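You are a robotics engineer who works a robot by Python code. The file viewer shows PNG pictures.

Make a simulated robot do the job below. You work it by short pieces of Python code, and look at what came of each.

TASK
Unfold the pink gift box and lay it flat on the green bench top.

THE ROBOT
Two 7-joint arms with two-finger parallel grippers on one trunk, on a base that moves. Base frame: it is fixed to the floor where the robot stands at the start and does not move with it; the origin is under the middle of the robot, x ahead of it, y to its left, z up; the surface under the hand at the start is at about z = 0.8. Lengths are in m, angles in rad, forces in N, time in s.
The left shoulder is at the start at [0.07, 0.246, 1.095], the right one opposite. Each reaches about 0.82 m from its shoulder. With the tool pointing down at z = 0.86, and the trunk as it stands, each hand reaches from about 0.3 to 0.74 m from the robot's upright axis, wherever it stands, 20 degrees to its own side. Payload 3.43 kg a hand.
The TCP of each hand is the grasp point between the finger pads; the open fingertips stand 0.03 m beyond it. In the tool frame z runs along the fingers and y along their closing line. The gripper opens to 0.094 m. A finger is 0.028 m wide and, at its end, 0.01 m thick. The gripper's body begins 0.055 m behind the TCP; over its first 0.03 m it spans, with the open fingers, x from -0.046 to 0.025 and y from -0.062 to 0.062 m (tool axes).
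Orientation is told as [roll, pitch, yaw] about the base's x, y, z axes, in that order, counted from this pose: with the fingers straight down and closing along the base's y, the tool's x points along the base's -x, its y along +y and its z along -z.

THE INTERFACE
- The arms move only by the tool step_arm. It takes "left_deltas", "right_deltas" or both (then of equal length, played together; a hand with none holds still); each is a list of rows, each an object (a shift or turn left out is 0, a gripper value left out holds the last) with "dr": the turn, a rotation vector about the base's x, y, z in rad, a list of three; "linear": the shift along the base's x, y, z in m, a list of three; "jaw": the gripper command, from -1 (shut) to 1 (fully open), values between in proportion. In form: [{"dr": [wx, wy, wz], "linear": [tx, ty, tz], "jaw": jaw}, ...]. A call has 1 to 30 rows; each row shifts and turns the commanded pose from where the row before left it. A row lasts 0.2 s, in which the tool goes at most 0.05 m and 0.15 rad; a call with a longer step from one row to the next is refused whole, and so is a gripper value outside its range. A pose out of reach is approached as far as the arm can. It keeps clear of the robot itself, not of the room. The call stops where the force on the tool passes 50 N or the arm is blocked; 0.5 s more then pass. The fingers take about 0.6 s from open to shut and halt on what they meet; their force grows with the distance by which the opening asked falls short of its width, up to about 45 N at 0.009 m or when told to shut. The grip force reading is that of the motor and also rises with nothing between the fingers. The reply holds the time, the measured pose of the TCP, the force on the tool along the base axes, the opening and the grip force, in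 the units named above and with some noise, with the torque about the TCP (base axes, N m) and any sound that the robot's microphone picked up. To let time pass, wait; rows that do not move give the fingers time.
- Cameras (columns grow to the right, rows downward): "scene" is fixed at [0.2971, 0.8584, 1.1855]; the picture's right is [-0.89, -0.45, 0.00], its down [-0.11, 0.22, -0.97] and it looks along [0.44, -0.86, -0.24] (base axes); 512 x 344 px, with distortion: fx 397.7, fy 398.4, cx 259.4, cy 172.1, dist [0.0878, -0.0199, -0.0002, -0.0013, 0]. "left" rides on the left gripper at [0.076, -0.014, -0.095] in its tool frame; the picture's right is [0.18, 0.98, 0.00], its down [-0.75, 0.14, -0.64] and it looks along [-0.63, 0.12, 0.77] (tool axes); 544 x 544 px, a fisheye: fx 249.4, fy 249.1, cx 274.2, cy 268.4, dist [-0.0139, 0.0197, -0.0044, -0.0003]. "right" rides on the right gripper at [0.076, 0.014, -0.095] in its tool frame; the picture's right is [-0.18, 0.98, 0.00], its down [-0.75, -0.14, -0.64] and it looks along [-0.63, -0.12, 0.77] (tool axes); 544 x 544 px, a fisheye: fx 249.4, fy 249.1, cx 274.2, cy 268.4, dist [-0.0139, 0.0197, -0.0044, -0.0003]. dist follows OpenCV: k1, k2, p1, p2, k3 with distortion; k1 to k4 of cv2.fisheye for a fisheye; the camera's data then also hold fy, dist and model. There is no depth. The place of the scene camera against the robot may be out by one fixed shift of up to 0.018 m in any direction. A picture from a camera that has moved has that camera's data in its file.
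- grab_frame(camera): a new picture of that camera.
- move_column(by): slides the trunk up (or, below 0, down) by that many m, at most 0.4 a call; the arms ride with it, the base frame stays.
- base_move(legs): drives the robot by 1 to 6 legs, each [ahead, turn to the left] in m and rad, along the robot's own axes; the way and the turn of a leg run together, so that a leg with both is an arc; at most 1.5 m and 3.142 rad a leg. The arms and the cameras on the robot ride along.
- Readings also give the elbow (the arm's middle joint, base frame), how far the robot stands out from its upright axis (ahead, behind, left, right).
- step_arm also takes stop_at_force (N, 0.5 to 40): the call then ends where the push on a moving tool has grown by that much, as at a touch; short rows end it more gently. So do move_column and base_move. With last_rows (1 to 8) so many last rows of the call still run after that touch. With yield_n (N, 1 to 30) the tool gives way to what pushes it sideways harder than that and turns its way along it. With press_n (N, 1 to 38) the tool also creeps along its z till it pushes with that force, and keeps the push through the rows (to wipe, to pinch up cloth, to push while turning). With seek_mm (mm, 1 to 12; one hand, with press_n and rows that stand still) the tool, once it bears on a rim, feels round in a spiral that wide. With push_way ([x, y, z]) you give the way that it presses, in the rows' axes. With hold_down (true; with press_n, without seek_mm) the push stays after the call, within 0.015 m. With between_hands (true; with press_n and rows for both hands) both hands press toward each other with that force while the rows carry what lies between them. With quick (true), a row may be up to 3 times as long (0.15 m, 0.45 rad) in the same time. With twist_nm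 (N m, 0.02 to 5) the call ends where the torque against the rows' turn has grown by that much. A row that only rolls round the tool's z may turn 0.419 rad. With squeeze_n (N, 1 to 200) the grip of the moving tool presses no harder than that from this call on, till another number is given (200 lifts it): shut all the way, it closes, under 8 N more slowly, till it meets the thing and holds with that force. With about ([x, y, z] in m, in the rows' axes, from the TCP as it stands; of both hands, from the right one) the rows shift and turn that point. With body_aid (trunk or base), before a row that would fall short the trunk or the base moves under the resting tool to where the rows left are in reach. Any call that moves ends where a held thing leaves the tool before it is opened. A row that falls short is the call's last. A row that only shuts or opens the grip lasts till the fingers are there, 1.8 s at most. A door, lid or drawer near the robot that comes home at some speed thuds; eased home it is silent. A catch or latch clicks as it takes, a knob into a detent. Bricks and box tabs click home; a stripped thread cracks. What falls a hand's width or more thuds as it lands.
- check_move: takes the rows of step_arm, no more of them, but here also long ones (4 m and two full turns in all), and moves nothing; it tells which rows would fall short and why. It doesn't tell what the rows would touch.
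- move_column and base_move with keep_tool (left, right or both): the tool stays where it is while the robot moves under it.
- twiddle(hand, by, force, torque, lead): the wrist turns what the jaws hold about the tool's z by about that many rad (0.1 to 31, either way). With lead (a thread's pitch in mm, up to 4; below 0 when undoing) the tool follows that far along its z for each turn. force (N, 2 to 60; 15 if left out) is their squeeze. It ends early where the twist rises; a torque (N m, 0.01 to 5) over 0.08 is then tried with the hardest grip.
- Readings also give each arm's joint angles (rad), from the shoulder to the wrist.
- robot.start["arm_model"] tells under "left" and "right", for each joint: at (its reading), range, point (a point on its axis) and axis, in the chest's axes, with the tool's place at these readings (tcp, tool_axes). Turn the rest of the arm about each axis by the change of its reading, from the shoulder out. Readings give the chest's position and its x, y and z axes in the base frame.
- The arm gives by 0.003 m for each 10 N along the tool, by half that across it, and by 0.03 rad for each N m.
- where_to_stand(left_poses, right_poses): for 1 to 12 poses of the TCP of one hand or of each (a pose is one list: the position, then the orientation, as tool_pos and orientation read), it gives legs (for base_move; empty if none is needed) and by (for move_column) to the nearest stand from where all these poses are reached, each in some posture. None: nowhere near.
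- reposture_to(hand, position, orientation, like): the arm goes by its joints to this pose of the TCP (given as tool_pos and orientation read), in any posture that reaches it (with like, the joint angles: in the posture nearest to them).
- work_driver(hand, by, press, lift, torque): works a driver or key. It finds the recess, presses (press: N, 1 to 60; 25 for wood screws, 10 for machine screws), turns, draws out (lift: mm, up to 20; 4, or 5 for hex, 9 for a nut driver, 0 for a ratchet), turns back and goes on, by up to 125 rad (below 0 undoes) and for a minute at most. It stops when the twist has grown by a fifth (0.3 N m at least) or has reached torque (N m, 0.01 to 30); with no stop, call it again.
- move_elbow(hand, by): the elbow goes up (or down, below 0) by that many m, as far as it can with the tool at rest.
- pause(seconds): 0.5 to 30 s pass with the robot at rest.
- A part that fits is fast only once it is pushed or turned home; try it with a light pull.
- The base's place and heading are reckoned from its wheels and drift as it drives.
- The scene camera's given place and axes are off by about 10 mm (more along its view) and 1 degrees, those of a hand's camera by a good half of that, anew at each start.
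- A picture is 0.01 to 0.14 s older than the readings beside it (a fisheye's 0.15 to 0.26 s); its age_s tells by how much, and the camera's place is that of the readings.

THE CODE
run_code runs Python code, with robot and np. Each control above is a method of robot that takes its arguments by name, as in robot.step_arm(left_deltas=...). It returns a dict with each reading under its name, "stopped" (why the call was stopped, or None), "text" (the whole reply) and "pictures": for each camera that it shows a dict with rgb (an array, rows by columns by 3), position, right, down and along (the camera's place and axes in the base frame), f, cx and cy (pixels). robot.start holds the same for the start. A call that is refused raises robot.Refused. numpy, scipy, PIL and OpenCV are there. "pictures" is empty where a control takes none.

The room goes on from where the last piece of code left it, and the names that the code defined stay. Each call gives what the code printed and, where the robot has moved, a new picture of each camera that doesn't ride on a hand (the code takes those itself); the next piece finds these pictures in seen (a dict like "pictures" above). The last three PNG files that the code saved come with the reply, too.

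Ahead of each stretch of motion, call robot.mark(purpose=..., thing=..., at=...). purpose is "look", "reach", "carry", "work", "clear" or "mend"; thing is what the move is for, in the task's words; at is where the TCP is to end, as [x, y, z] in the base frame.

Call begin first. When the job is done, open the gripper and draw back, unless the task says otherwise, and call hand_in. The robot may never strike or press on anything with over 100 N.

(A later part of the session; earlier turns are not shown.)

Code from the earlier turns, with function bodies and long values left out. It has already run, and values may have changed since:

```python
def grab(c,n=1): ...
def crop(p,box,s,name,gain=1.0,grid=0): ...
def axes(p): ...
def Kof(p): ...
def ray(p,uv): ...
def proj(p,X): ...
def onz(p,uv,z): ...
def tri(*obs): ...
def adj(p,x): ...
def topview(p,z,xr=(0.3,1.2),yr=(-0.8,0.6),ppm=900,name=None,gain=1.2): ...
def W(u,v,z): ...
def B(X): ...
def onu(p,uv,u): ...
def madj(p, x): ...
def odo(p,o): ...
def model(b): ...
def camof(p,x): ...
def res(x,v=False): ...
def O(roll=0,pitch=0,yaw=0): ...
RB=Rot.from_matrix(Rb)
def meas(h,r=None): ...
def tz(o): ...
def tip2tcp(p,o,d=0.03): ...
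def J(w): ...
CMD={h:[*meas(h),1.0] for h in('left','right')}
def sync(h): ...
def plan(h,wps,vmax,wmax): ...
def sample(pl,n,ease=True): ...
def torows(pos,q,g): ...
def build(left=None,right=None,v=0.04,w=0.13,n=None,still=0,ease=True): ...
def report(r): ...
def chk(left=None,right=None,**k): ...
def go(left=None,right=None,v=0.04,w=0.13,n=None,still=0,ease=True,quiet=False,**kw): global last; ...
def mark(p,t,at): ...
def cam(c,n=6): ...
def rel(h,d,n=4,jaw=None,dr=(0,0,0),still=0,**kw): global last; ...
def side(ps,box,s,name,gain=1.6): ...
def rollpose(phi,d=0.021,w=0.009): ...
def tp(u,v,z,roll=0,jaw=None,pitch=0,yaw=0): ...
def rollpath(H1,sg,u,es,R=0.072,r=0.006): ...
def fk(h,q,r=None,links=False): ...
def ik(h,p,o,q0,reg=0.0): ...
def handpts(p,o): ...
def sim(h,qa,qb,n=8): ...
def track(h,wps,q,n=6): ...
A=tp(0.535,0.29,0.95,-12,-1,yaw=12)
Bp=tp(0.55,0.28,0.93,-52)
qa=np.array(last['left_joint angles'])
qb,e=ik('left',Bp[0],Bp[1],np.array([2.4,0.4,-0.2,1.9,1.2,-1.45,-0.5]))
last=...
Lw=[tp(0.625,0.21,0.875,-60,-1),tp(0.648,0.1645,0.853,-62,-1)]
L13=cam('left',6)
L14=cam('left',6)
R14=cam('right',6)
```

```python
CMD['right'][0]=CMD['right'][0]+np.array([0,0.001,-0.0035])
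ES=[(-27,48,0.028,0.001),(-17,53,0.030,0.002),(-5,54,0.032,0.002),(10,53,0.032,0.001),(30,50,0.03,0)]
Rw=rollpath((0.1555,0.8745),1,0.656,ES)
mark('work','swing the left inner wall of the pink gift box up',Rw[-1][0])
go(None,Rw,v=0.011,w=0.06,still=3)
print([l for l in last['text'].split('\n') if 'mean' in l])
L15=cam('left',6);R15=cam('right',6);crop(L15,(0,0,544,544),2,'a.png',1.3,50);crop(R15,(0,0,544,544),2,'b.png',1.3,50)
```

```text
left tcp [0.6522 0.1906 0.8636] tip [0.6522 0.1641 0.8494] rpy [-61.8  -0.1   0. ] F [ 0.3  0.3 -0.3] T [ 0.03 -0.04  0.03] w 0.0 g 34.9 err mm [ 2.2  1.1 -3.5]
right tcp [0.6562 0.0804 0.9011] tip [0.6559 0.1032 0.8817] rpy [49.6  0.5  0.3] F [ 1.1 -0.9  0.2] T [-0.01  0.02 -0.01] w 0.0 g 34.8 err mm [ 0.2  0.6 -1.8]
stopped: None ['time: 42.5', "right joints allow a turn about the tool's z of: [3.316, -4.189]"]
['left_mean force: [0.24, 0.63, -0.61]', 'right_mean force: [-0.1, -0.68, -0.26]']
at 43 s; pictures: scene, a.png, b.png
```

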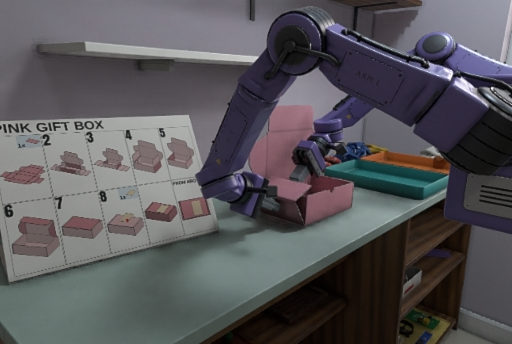

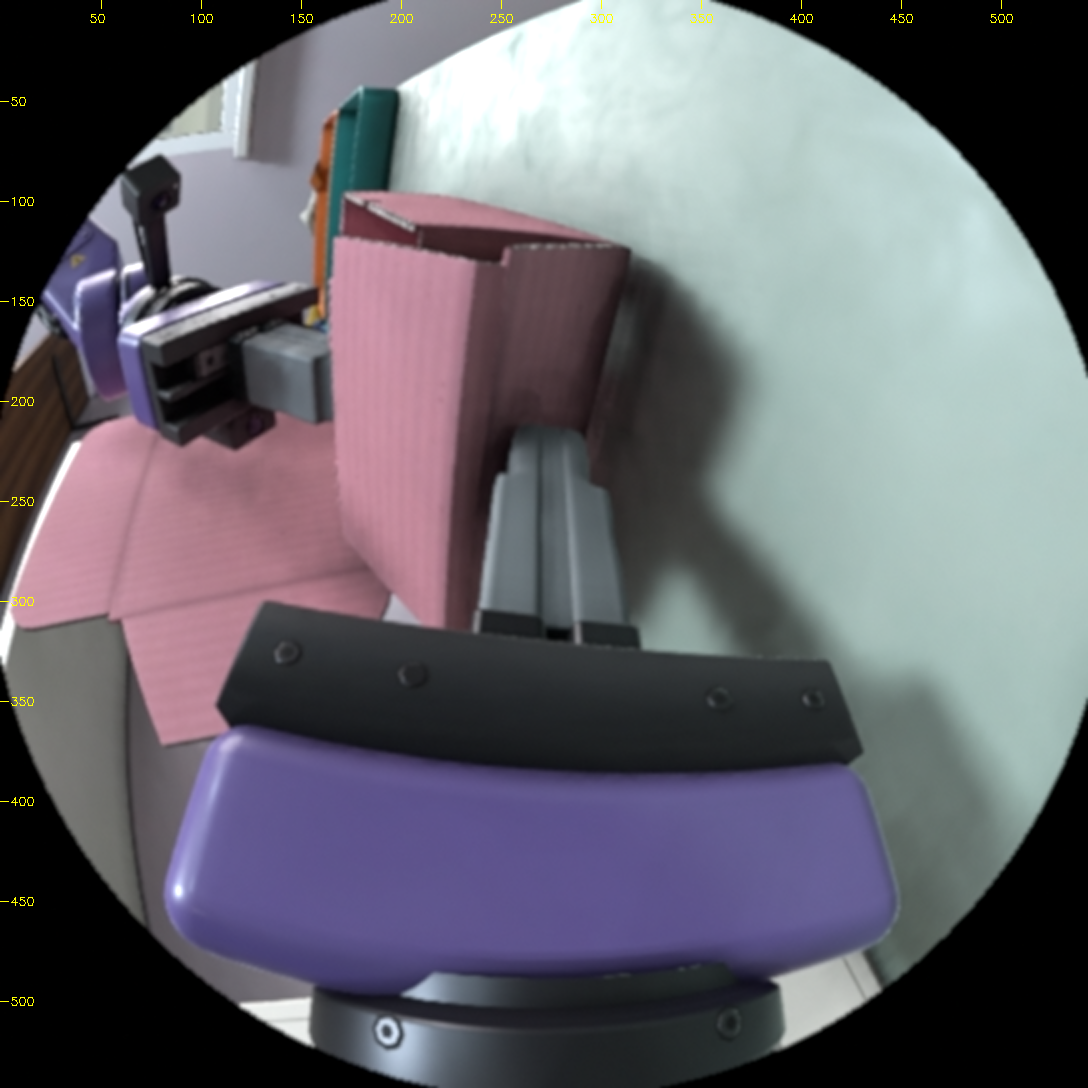

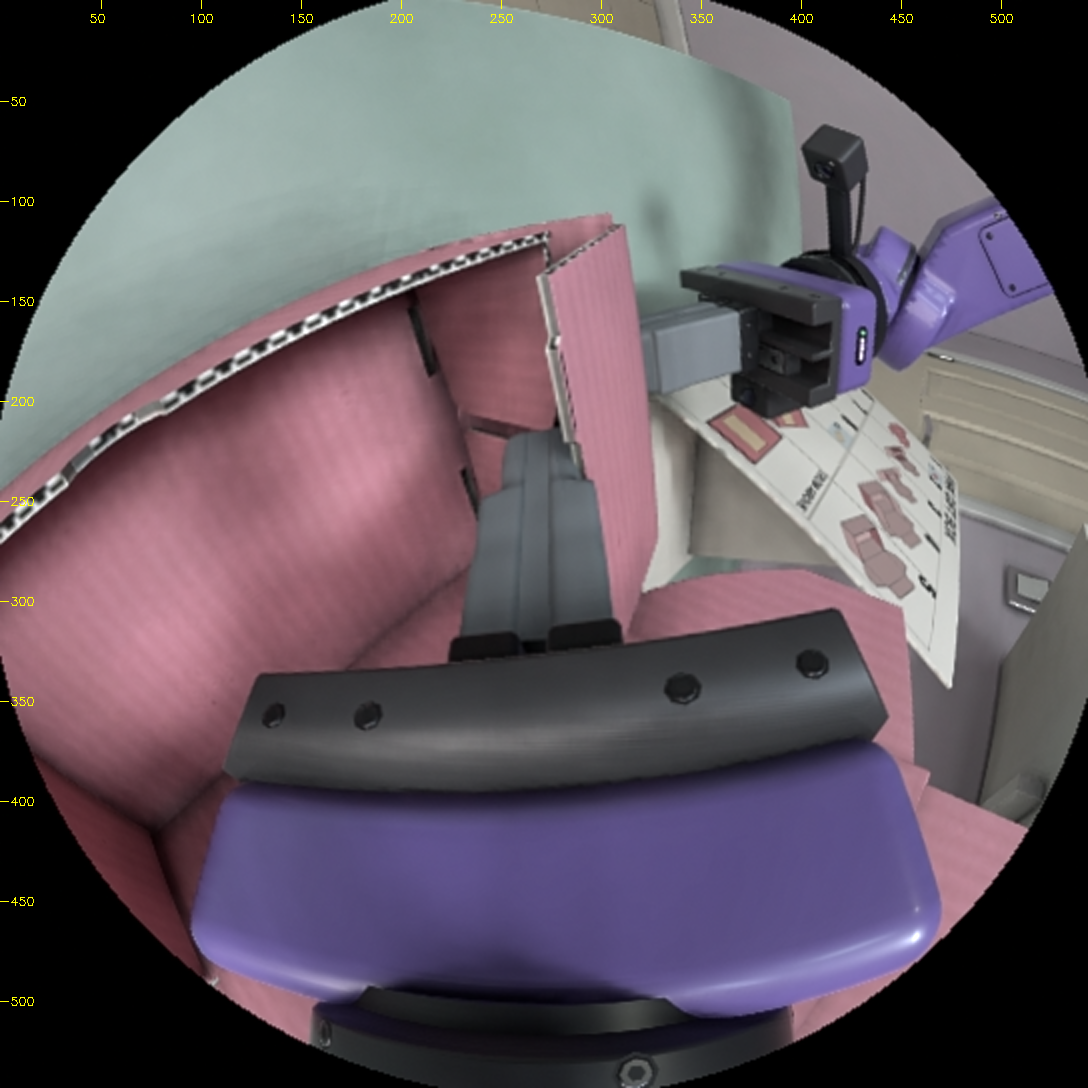

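```python
L15=cam('left',12);R15=cam('right',12);S15=cam('scene',8)
crop(L15,(155,85,335,200),7,'a.png',1.4,10);crop(R15,(190,95,340,250),7,'b.png',1.4,10);crop(S15,(230,130,380,240),8,'c.png',1.7,10)
```

```text
at 43 s; pictures: a.png, b.png, c.png
```

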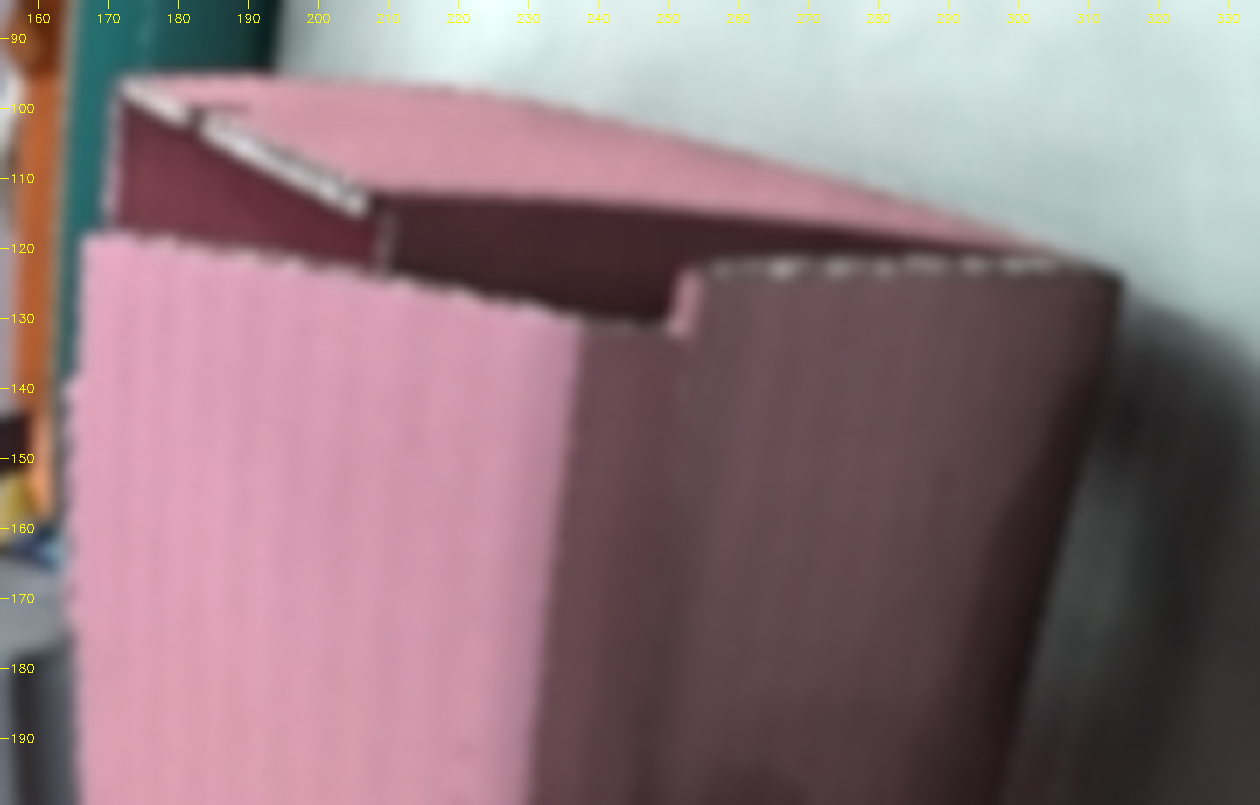

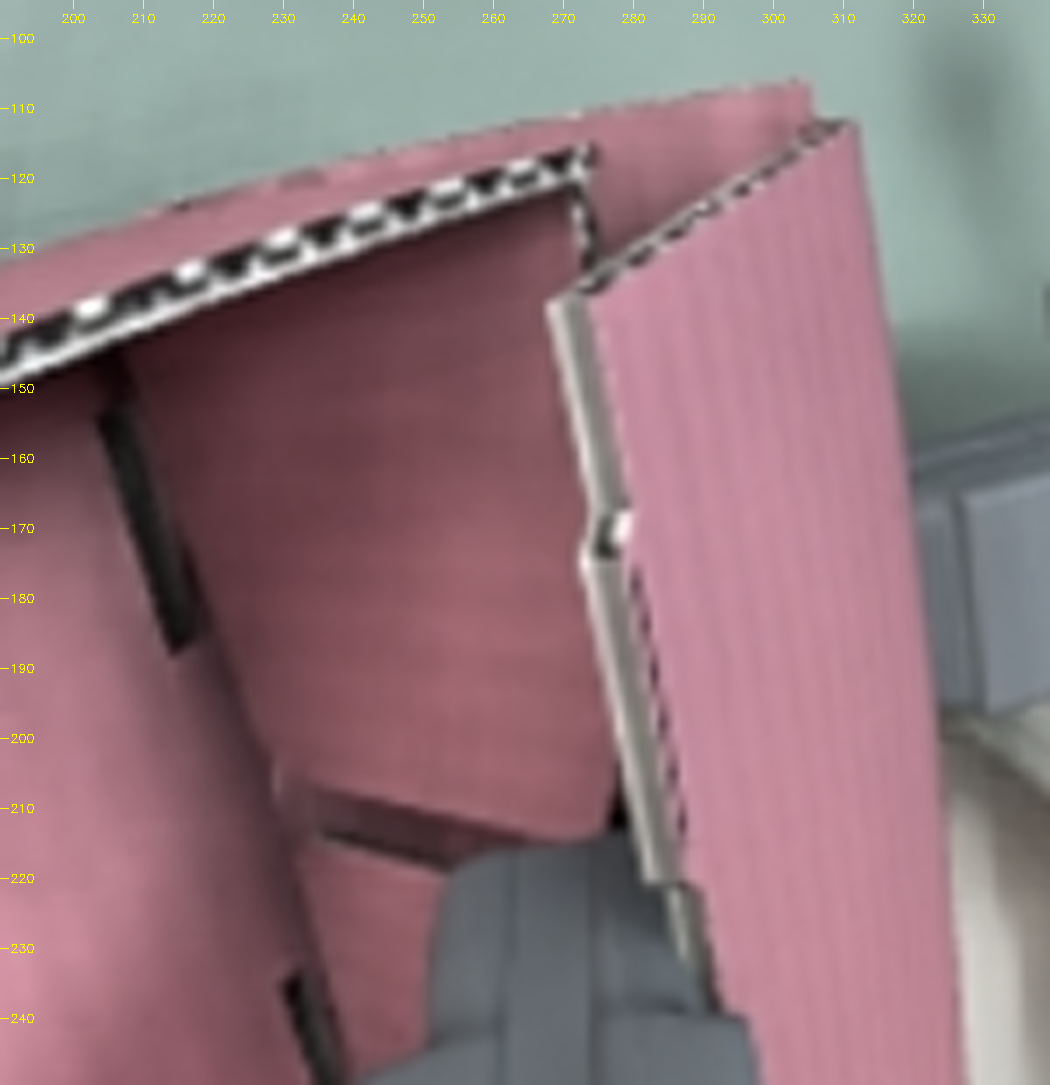

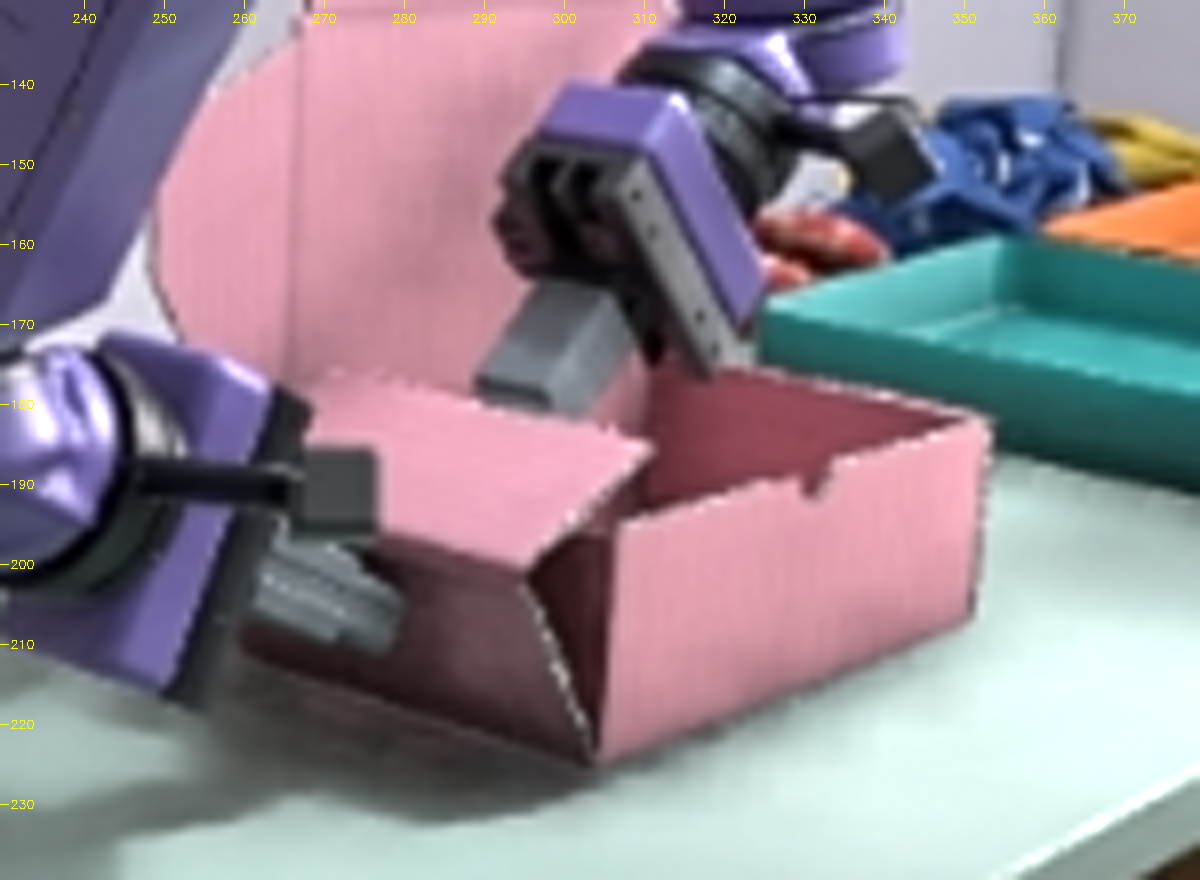

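```python
for k,o in {'free corner':[(L15,(166.3,118.3)),(R15,(274,136.5))],'fold':[(L15,(237.5,130.3)),(R15,(312,112))],'outer top':[(L15,(254,123)),(R15,(305.5,106.5))],'front top':[(L15,(207.5,112)),(R15,(274.5,115.3))]}.items():
    X,e=tri(*o);print(k,B(X),e)
print('foot',B(onu(L15,(314.5,124),0.590)),B(onu(S15,(304,225),0.590)))
print('FRbot',B(onz(S15,(351.5,206.5),0.7987)), 'BLbot',B(onu(S15,(260,211),0.735)))
```

```text
free corner [0.5987 0.0934 0.9049] [array([ 0. , -0.1]), array([0.1, 0.1])]
fold [0.596  0.1614 0.8805] [array([-0.3,  0.9]), array([-0.2, -0.6])]
outer top [0.5918 0.1641 0.8743] [array([-0.4,  1.2]), array([-0.3, -0.8])]
front top [0.5921 0.1201 0.8841] [array([-0.1,  0.3]), array([-0.1, -0.3])]
foot [0.5289 0.2993 0.8273] [0.5345 0.2793 0.8056]
FRbot [ 0.5904 -0.1098  0.7987] BLbot [0.6732 0.3217 0.8068]
at 43 s; pictures: none, as the robot has not moved
```

```python
Rw=[tp(0.657,0.119,0.897,48,-1),tp(0.657,0.140,0.911,45,-1),tp(0.657,0.160,0.915,43,-1)]
Lw=[tp(0.651,0.161,0.847,-62,-1)]
mark('work','swing the left inner wall of the pink gift box up',Rw[-1][0])
go(Lw,Rw,v=0.011,w=0.06,still=3)
print([l for l in last['text'].split('\n') if 'mean' in l])
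L16=cam('left',6);R16=cam('right',6);S16=cam('scene',6);crop(L16,(0,0,544,544),2,'a.png',1.3,50);crop(R16,(0,0,544,544),2,'b.png',1.3,50);crop(S16,(230,130,380,240),8,'c.png',1.7,10)
```

```text
left tcp [0.6512 0.1882 0.8627] tip [0.6513 0.1618 0.8485] rpy [-61.8  -0.1   0.2] F [-0.1  0.7 -1. ] T [-0.02  0.03  0.  ] w 0.0 g 34.7 err mm [0.2 0.7 1.6]
right tcp [0.6561 0.1392 0.936 ] tip [0.6557 0.1595 0.9139] rpy [42.6  0.6  0.2] F [-0.2 -1.   1.1] T [0.01 0.01 0.03] w 0.0 g 34.6 err mm [-0.9 -0.3 -0.9]
stopped: None ['time: 45.6', "left joints allow a turn about the tool's z of: [3.316, -3.491]", "right joints allow a turn about the tool's z of: [1.92, -4.363]"]
['left_mean force: [0.54, 0.44, -0.35]', 'right_mean force: [-0.32, -0.38, -0.09]']
at 46 s; pictures: scene, a.png, b.png, c.png
```

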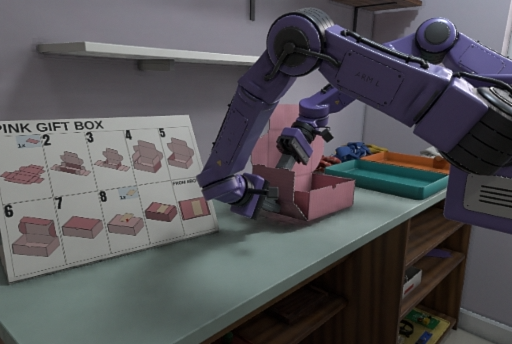

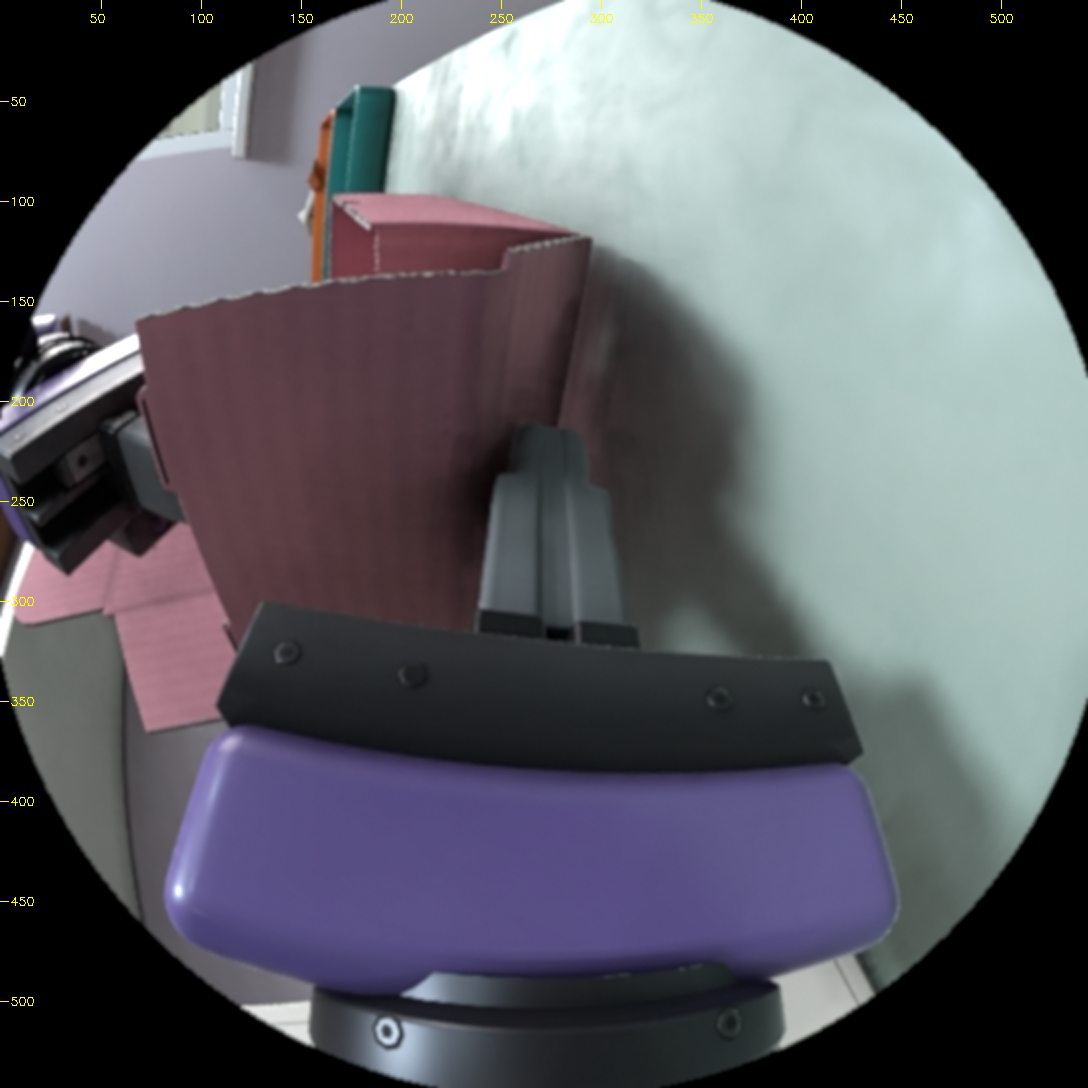

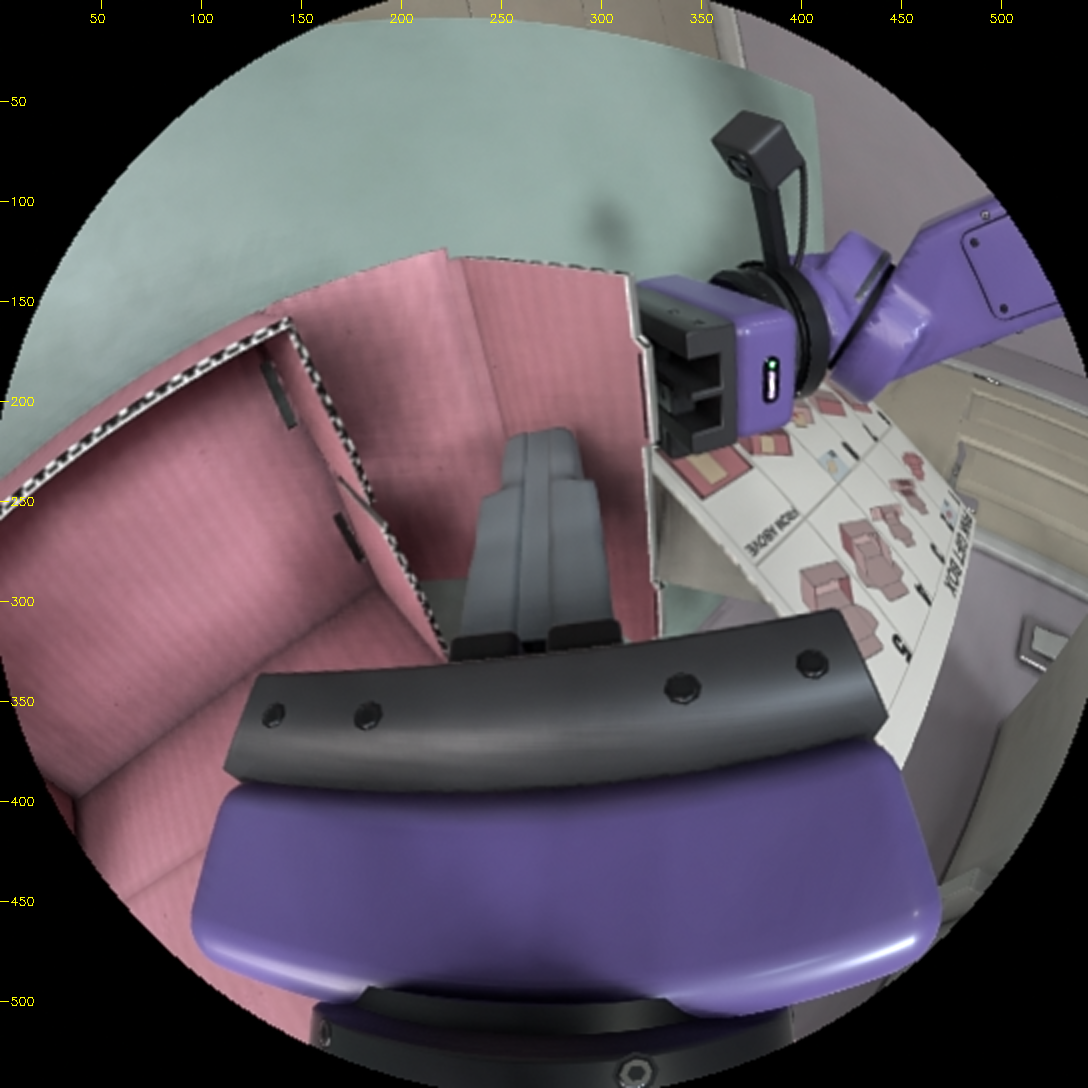

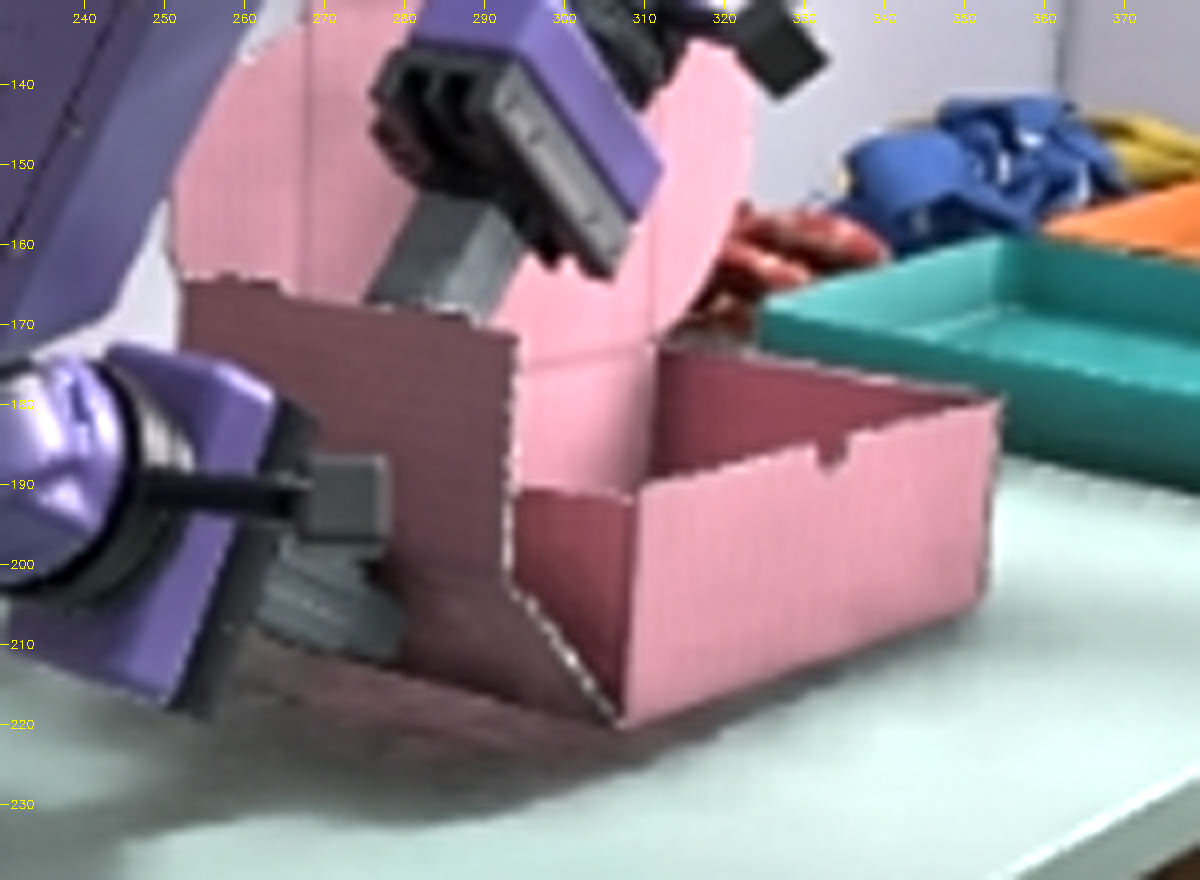

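```python
Rw=[tp(0.657,0.182,0.911,40,-1),tp(0.657,0.203,0.902,37,-1)]
Lw=[tp(0.651,0.160,0.8465,-71,-1),tp(0.651,0.160,0.8465,-72,-1)]
chk(Lw,Rw,v=0.011,w=0.06)
mark('work','straighten the left side wall of the pink gift box',Rw[-1][0])
go(Lw,Rw,v=0.011,w=0.07,still=3)
print([l for l in last['text'].split('\n') if 'mean' in l])
L17=cam('left',6);R17=cam('right',6);S17=cam('scene',6);crop(L17,(0,0,544,544),2,'a.png',1.3,50);crop(R17,(0,0,544,544),2,'b.png',1.3,50);crop(S17,(230,130,380,240),8,'c.png',1.7,10)
```

```text
6 every row is in reach
left tcp [0.6511 0.1885 0.855 ] tip [0.6511 0.1599 0.8458] rpy [-72.1   0.2   0.1] F [ 0.1  1.7 -1.8] T [-0.02  0.04  0.02] w 0.0 g 35.2 err mm [ 0.1 -0.  -0.8]
right tcp [0.6569 0.1849 0.9247] tip [0.6565 0.2028 0.9006] rpy [36.6  0.5  0.4] F [-0.7 -0.9  1.2] T [-0.02 -0.02  0.  ] w 0.0 g 34.4 err mm [-0.1 -0.  -1.3]
stopped: None ['time: 47.4', "left joints allow a turn about the tool's z of: [2.443, -3.491]", "right joints allow a turn about the tool's z of: [0.175, -4.363]"]
['left_mean force: [0.39, 1.37, -1.05]', 'right_mean force: [-0.29, -1.1, 0.61]']
at 47 s; pictures: scene, a.png, b.png, c.png
```

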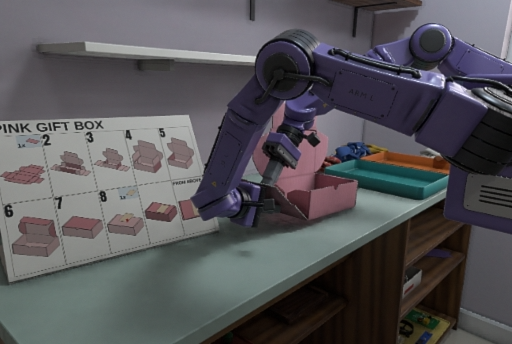

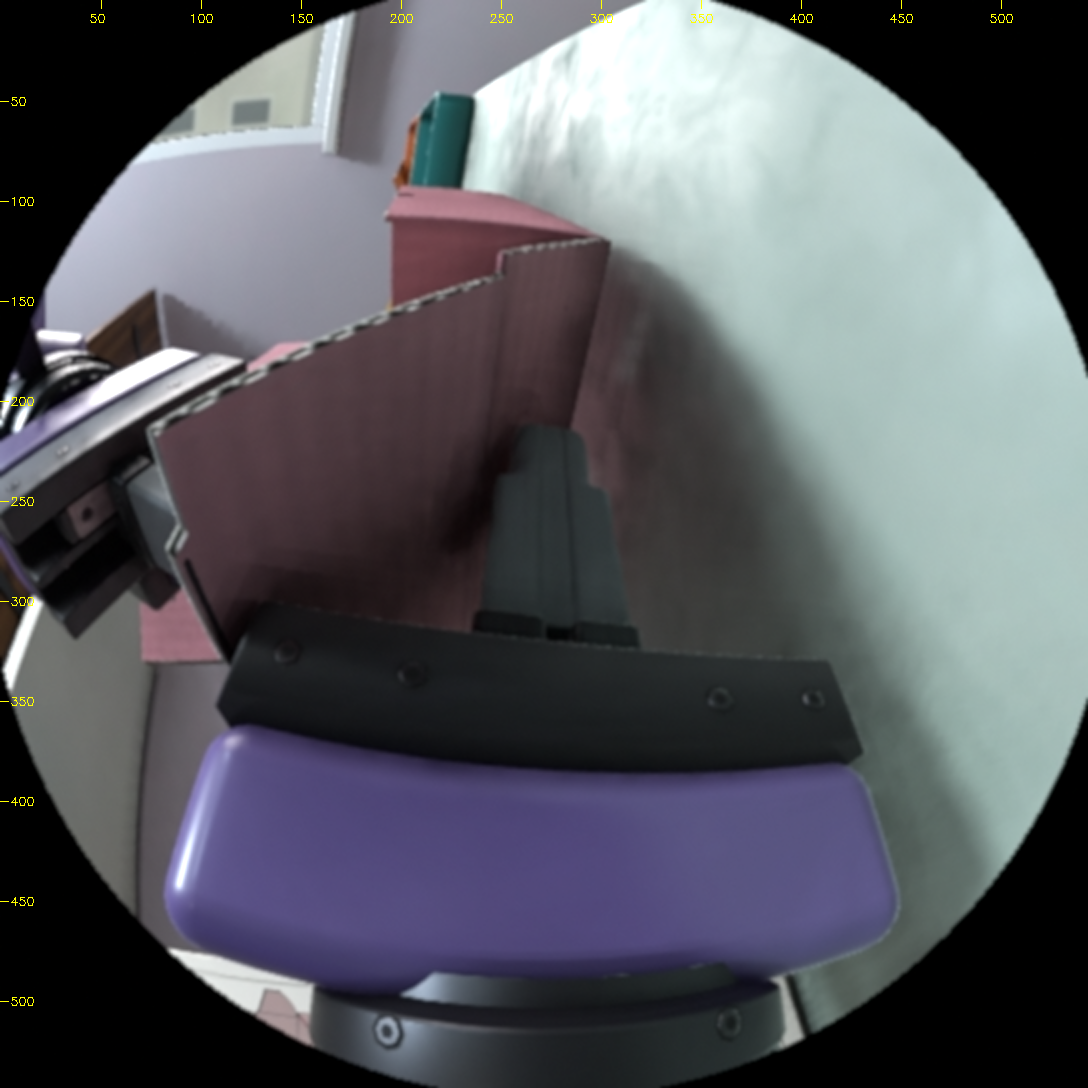

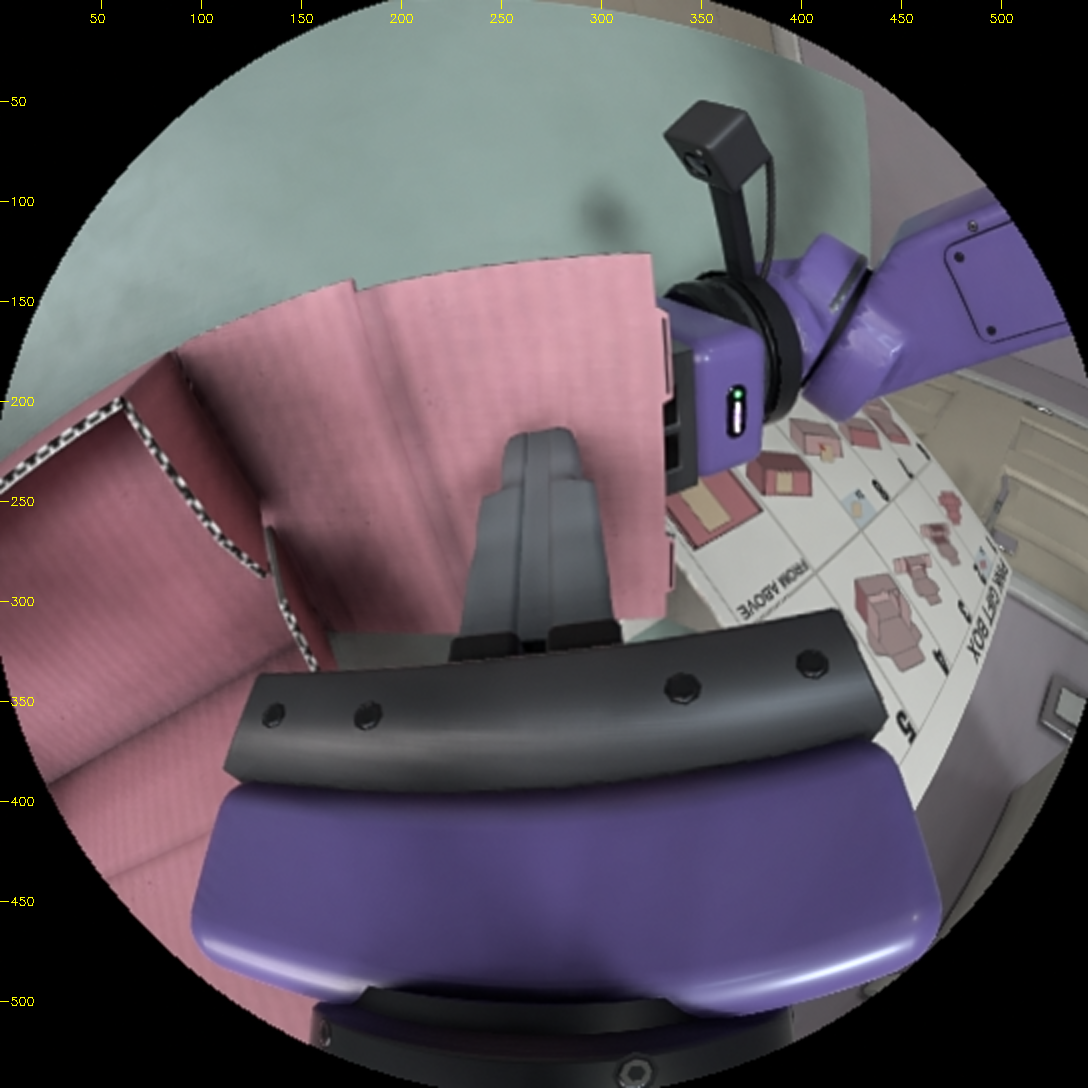

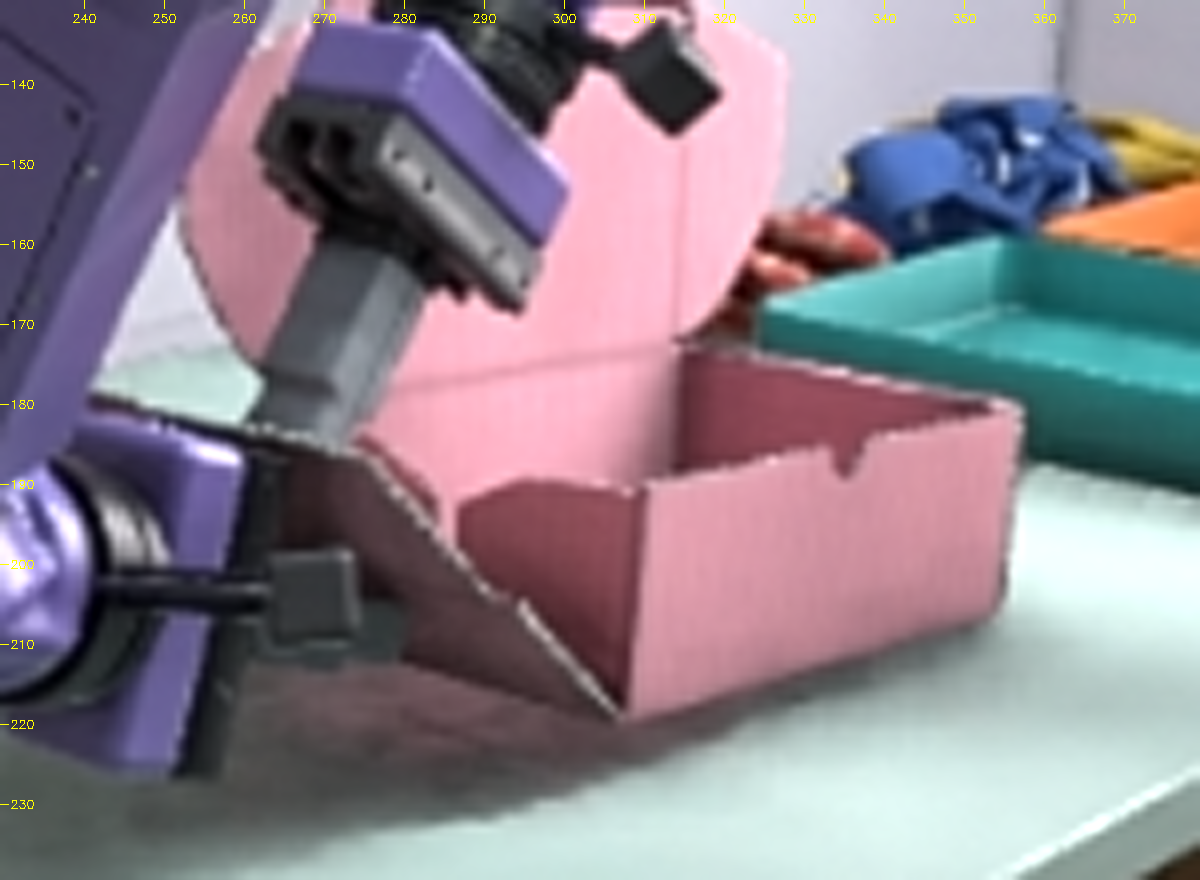

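```python
print('max state')
for k,o in {'free corner':[(L17,(74,215)),(R17,(325,126.5))],'outer top':[(L17,(250,126)),(R17,(176,139))],'foot':[(L17,(304,119)),(R17,(87,175))]}.items():
    X,e=tri(*o);print(k,B(X),e)
Rw=[tp(0.657,0.178,0.915,38,-1),tp(0.657,0.140,0.925,38,-1),tp(0.655,0.09,0.935,34,-1),tp(0.65,0.03,0.945,22,-0.7)]
mark('clear','let go of the left inner wall of the pink gift box',Rw[-1][0])
go(None,Rw,v=0.022,w=0.1)
L18=cam('left',6);R18=cam('right',6);S18=cam('scene',6);crop(L18,(0,0,544,544),2,'a.png',1.3,50);crop(R18,(0,0,544,544),2,'b.png',1.3,50);crop(S18,(230,130,380,240),8,'c.png',1.7,10)
```

```text
max state
free corner [0.6006 0.2258 0.9243] [array([-3.2,  3.6]), array([-2.2, -0.8])]
outer top [0.5911 0.1715 0.8721] [array([-0.5,  2.4]), array([-0.8, -1.7])]
foot [0.5898 0.1153 0.8223] [array([-0.5,  2.1]), array([-1., -2.])]
left tcp [0.6509 0.1883 0.8551] tip [0.651  0.1598 0.8459] rpy [-72.1   0.1   0.1] F [-0.4  0.8 -0.2] T [-0.01 -0.04  0.  ] w 0.0 g 34.9 err mm [-0.1 -0.2 -0.7]
right tcp [0.6492 0.0185 0.9721] tip [0.649  0.0294 0.9442] rpy [21.3  0.6 -0.1] F [-1.1  0.8  0.4] T [ 0.   -0.01 -0.01] w 0.014 g 0.1 err mm [-0.8 -0.3 -0.7]
stopped: None ['time: 50.1', "right joints allow a turn about the tool's z of: [1.047, -5.061]"]
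at 50 s; pictures: scene, a.png, b.png, c.png
```

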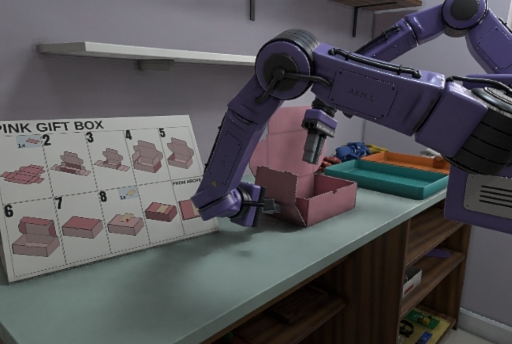

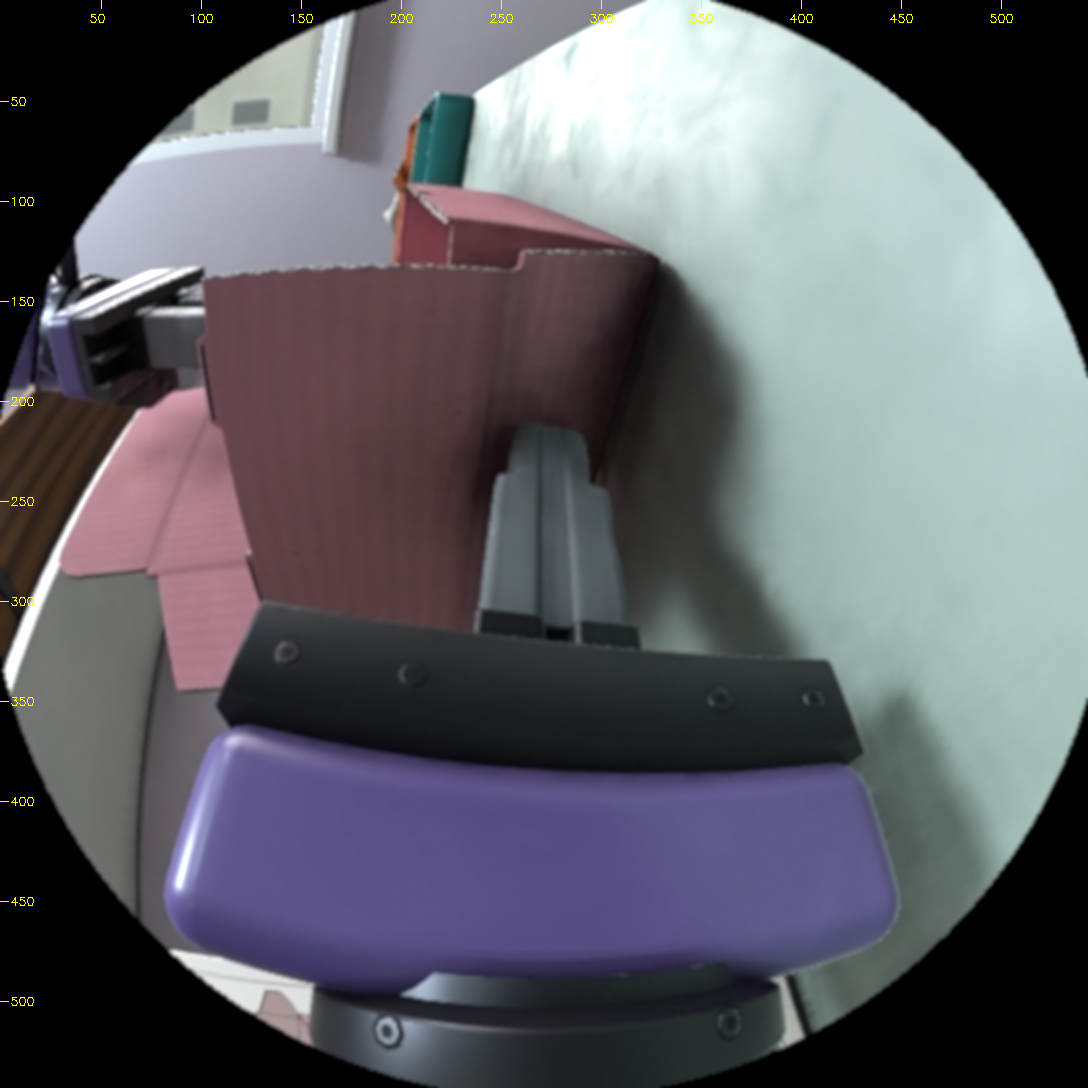

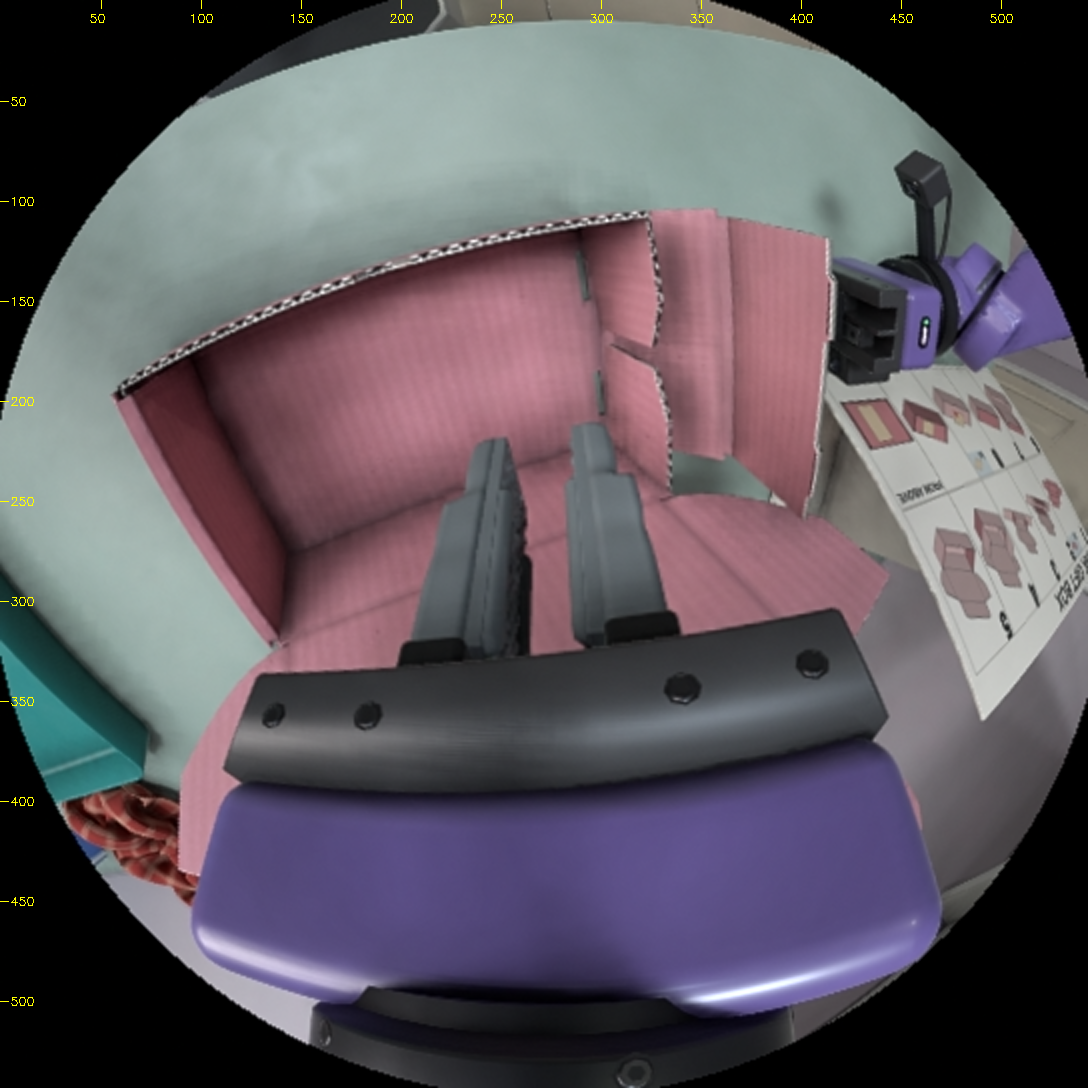

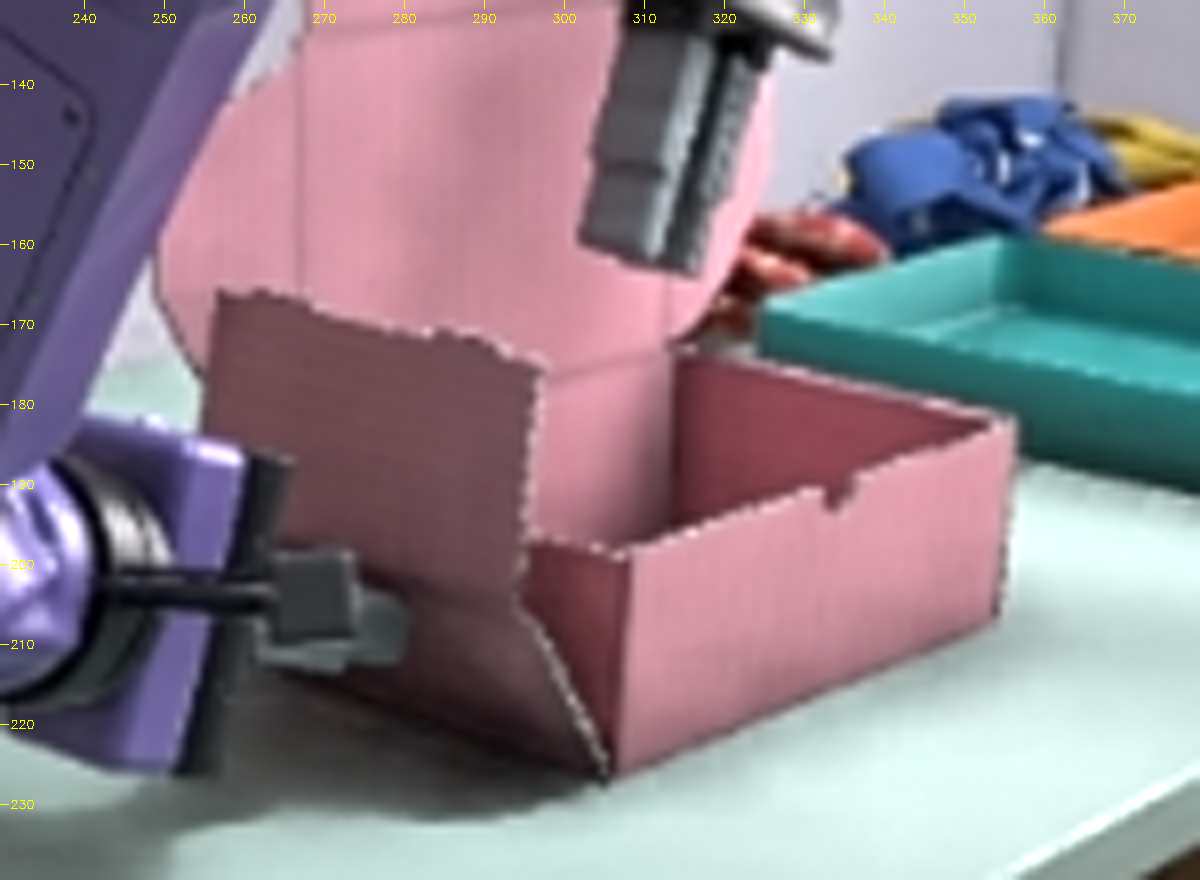

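```python
for k,o in {'free corner':[(L18,(101.5,139)),(R18,(414,119))],'outer top':[(L18,(260.5,125.5)),(R18,(358,104))],'ear hinge top':[(L18,(224,110)),(R18,(325,105.5))],'FRtop':[(L18,(203,92)),(R18,(56.5,197))]}.items():
    X,e=tri(*o);print(k,B(X),e)
print('foot',B(onz(L18,(329,129),0.80)),B(onz(S18,(305.5,227),0.799)))
for k,uv in {'FRo':(56.5,197),'FRi':(66,197),'BRo':(136,324),'BRi':(142,320),'FL':(325,105.5),'BL':(336,247)}.items(): print(k,B(onz(R18,uv,0.8745)))
print('back outer top',B(onz(R18,(363,229),0.860)),'free back',B(onz(R18,(404,258),0.938)))
```

```text
free corner [0.5982 0.151  0.9394] [array([-0. ,  0.1]), array([-0. , -0.1])]
outer top [0.5911 0.1588 0.864 ] [array([-0.1,  0.4]), array([-0. , -0.2])]
ear hinge top [0.5889 0.1142 0.8755] [array([ 0.1, -0.2]), array([0.1, 0.1])]
FRtop [ 0.5844 -0.1122  0.8773] [array([-0.1,  0.8]), array([-0.7, -1.4])]
foot [0.5918 0.1128 0.8   ] [0.5891 0.1194 0.799 ]
FRo [ 0.5859 -0.1139  0.8745]
FRi [ 0.59   -0.106   0.8745]
BRo [ 0.7325 -0.1173  0.8745]
BRi [ 0.7305 -0.1084  0.8745]
FL [0.5888 0.1147 0.8745]
BL [0.7364 0.1115 0.8745]
back outer top [0.7383 0.1606 0.86  ] free back [0.7286 0.1526 0.938 ]
at 50 s; pictures: none, as the robot has not moved
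```

```python
Y=-1.2
Lw=[tp(0.654,0.19,0.868,-56,-1),tp(0.655,0.197,0.93,-26,J(0.015)),tp(0.655,0.172,0.966,-6,J(0.035),yaw=Y),tp(0.655,0.152,0.955,4,J(0.035),yaw=Y)]
Rw=[tp(0.653,-0.07,0.935,8,J(0.03)),tp(0.655,-0.1115,0.89,0,J(0.03),yaw=Y)]
chk(Lw,Rw,v=0.03)
mark('reach','edge of the left inner wall and top of the right wall of the pink gift box',Lw[-1][0])
go(Lw,Rw,v=0.03)
L19=cam('left',6);R19=cam('right',6);crop(L19,(0,0,544,544),2,'a.png',1.3,50);crop(R19,(0,0,544,544),2,'b.png',1.3,50)
```

```text
12 every row is in reach
left tcp [0.6551 0.1489 0.9849] tip [0.6552 0.151  0.955 ] rpy [ 4.  -0.1 -1. ] F [-0.5  0.1 -0.2] T [-0.    0.04  0.  ] w 0.035 g 0.0 err mm [ 0.1 -1.  -0. ]
right tcp [ 0.6533 -0.113   0.9166] tip [ 0.653  -0.1133  0.8866] rpy [-0.6  0.6 -1.2] F [ 0.7 -0.6 -0.3] T [-0.02  0.02 -0.02] w 0.0299 g 0.0 err mm [-1.7 -1.5 -3.4]
stopped: None ['time: 53.8', "left joints allow a turn about the tool's z of: [5.236, -1.047]", "right joints allow a turn about the tool's z of: [0.349, -5.061]"]
at 54 s; pictures: scene, a.png, b.png
```

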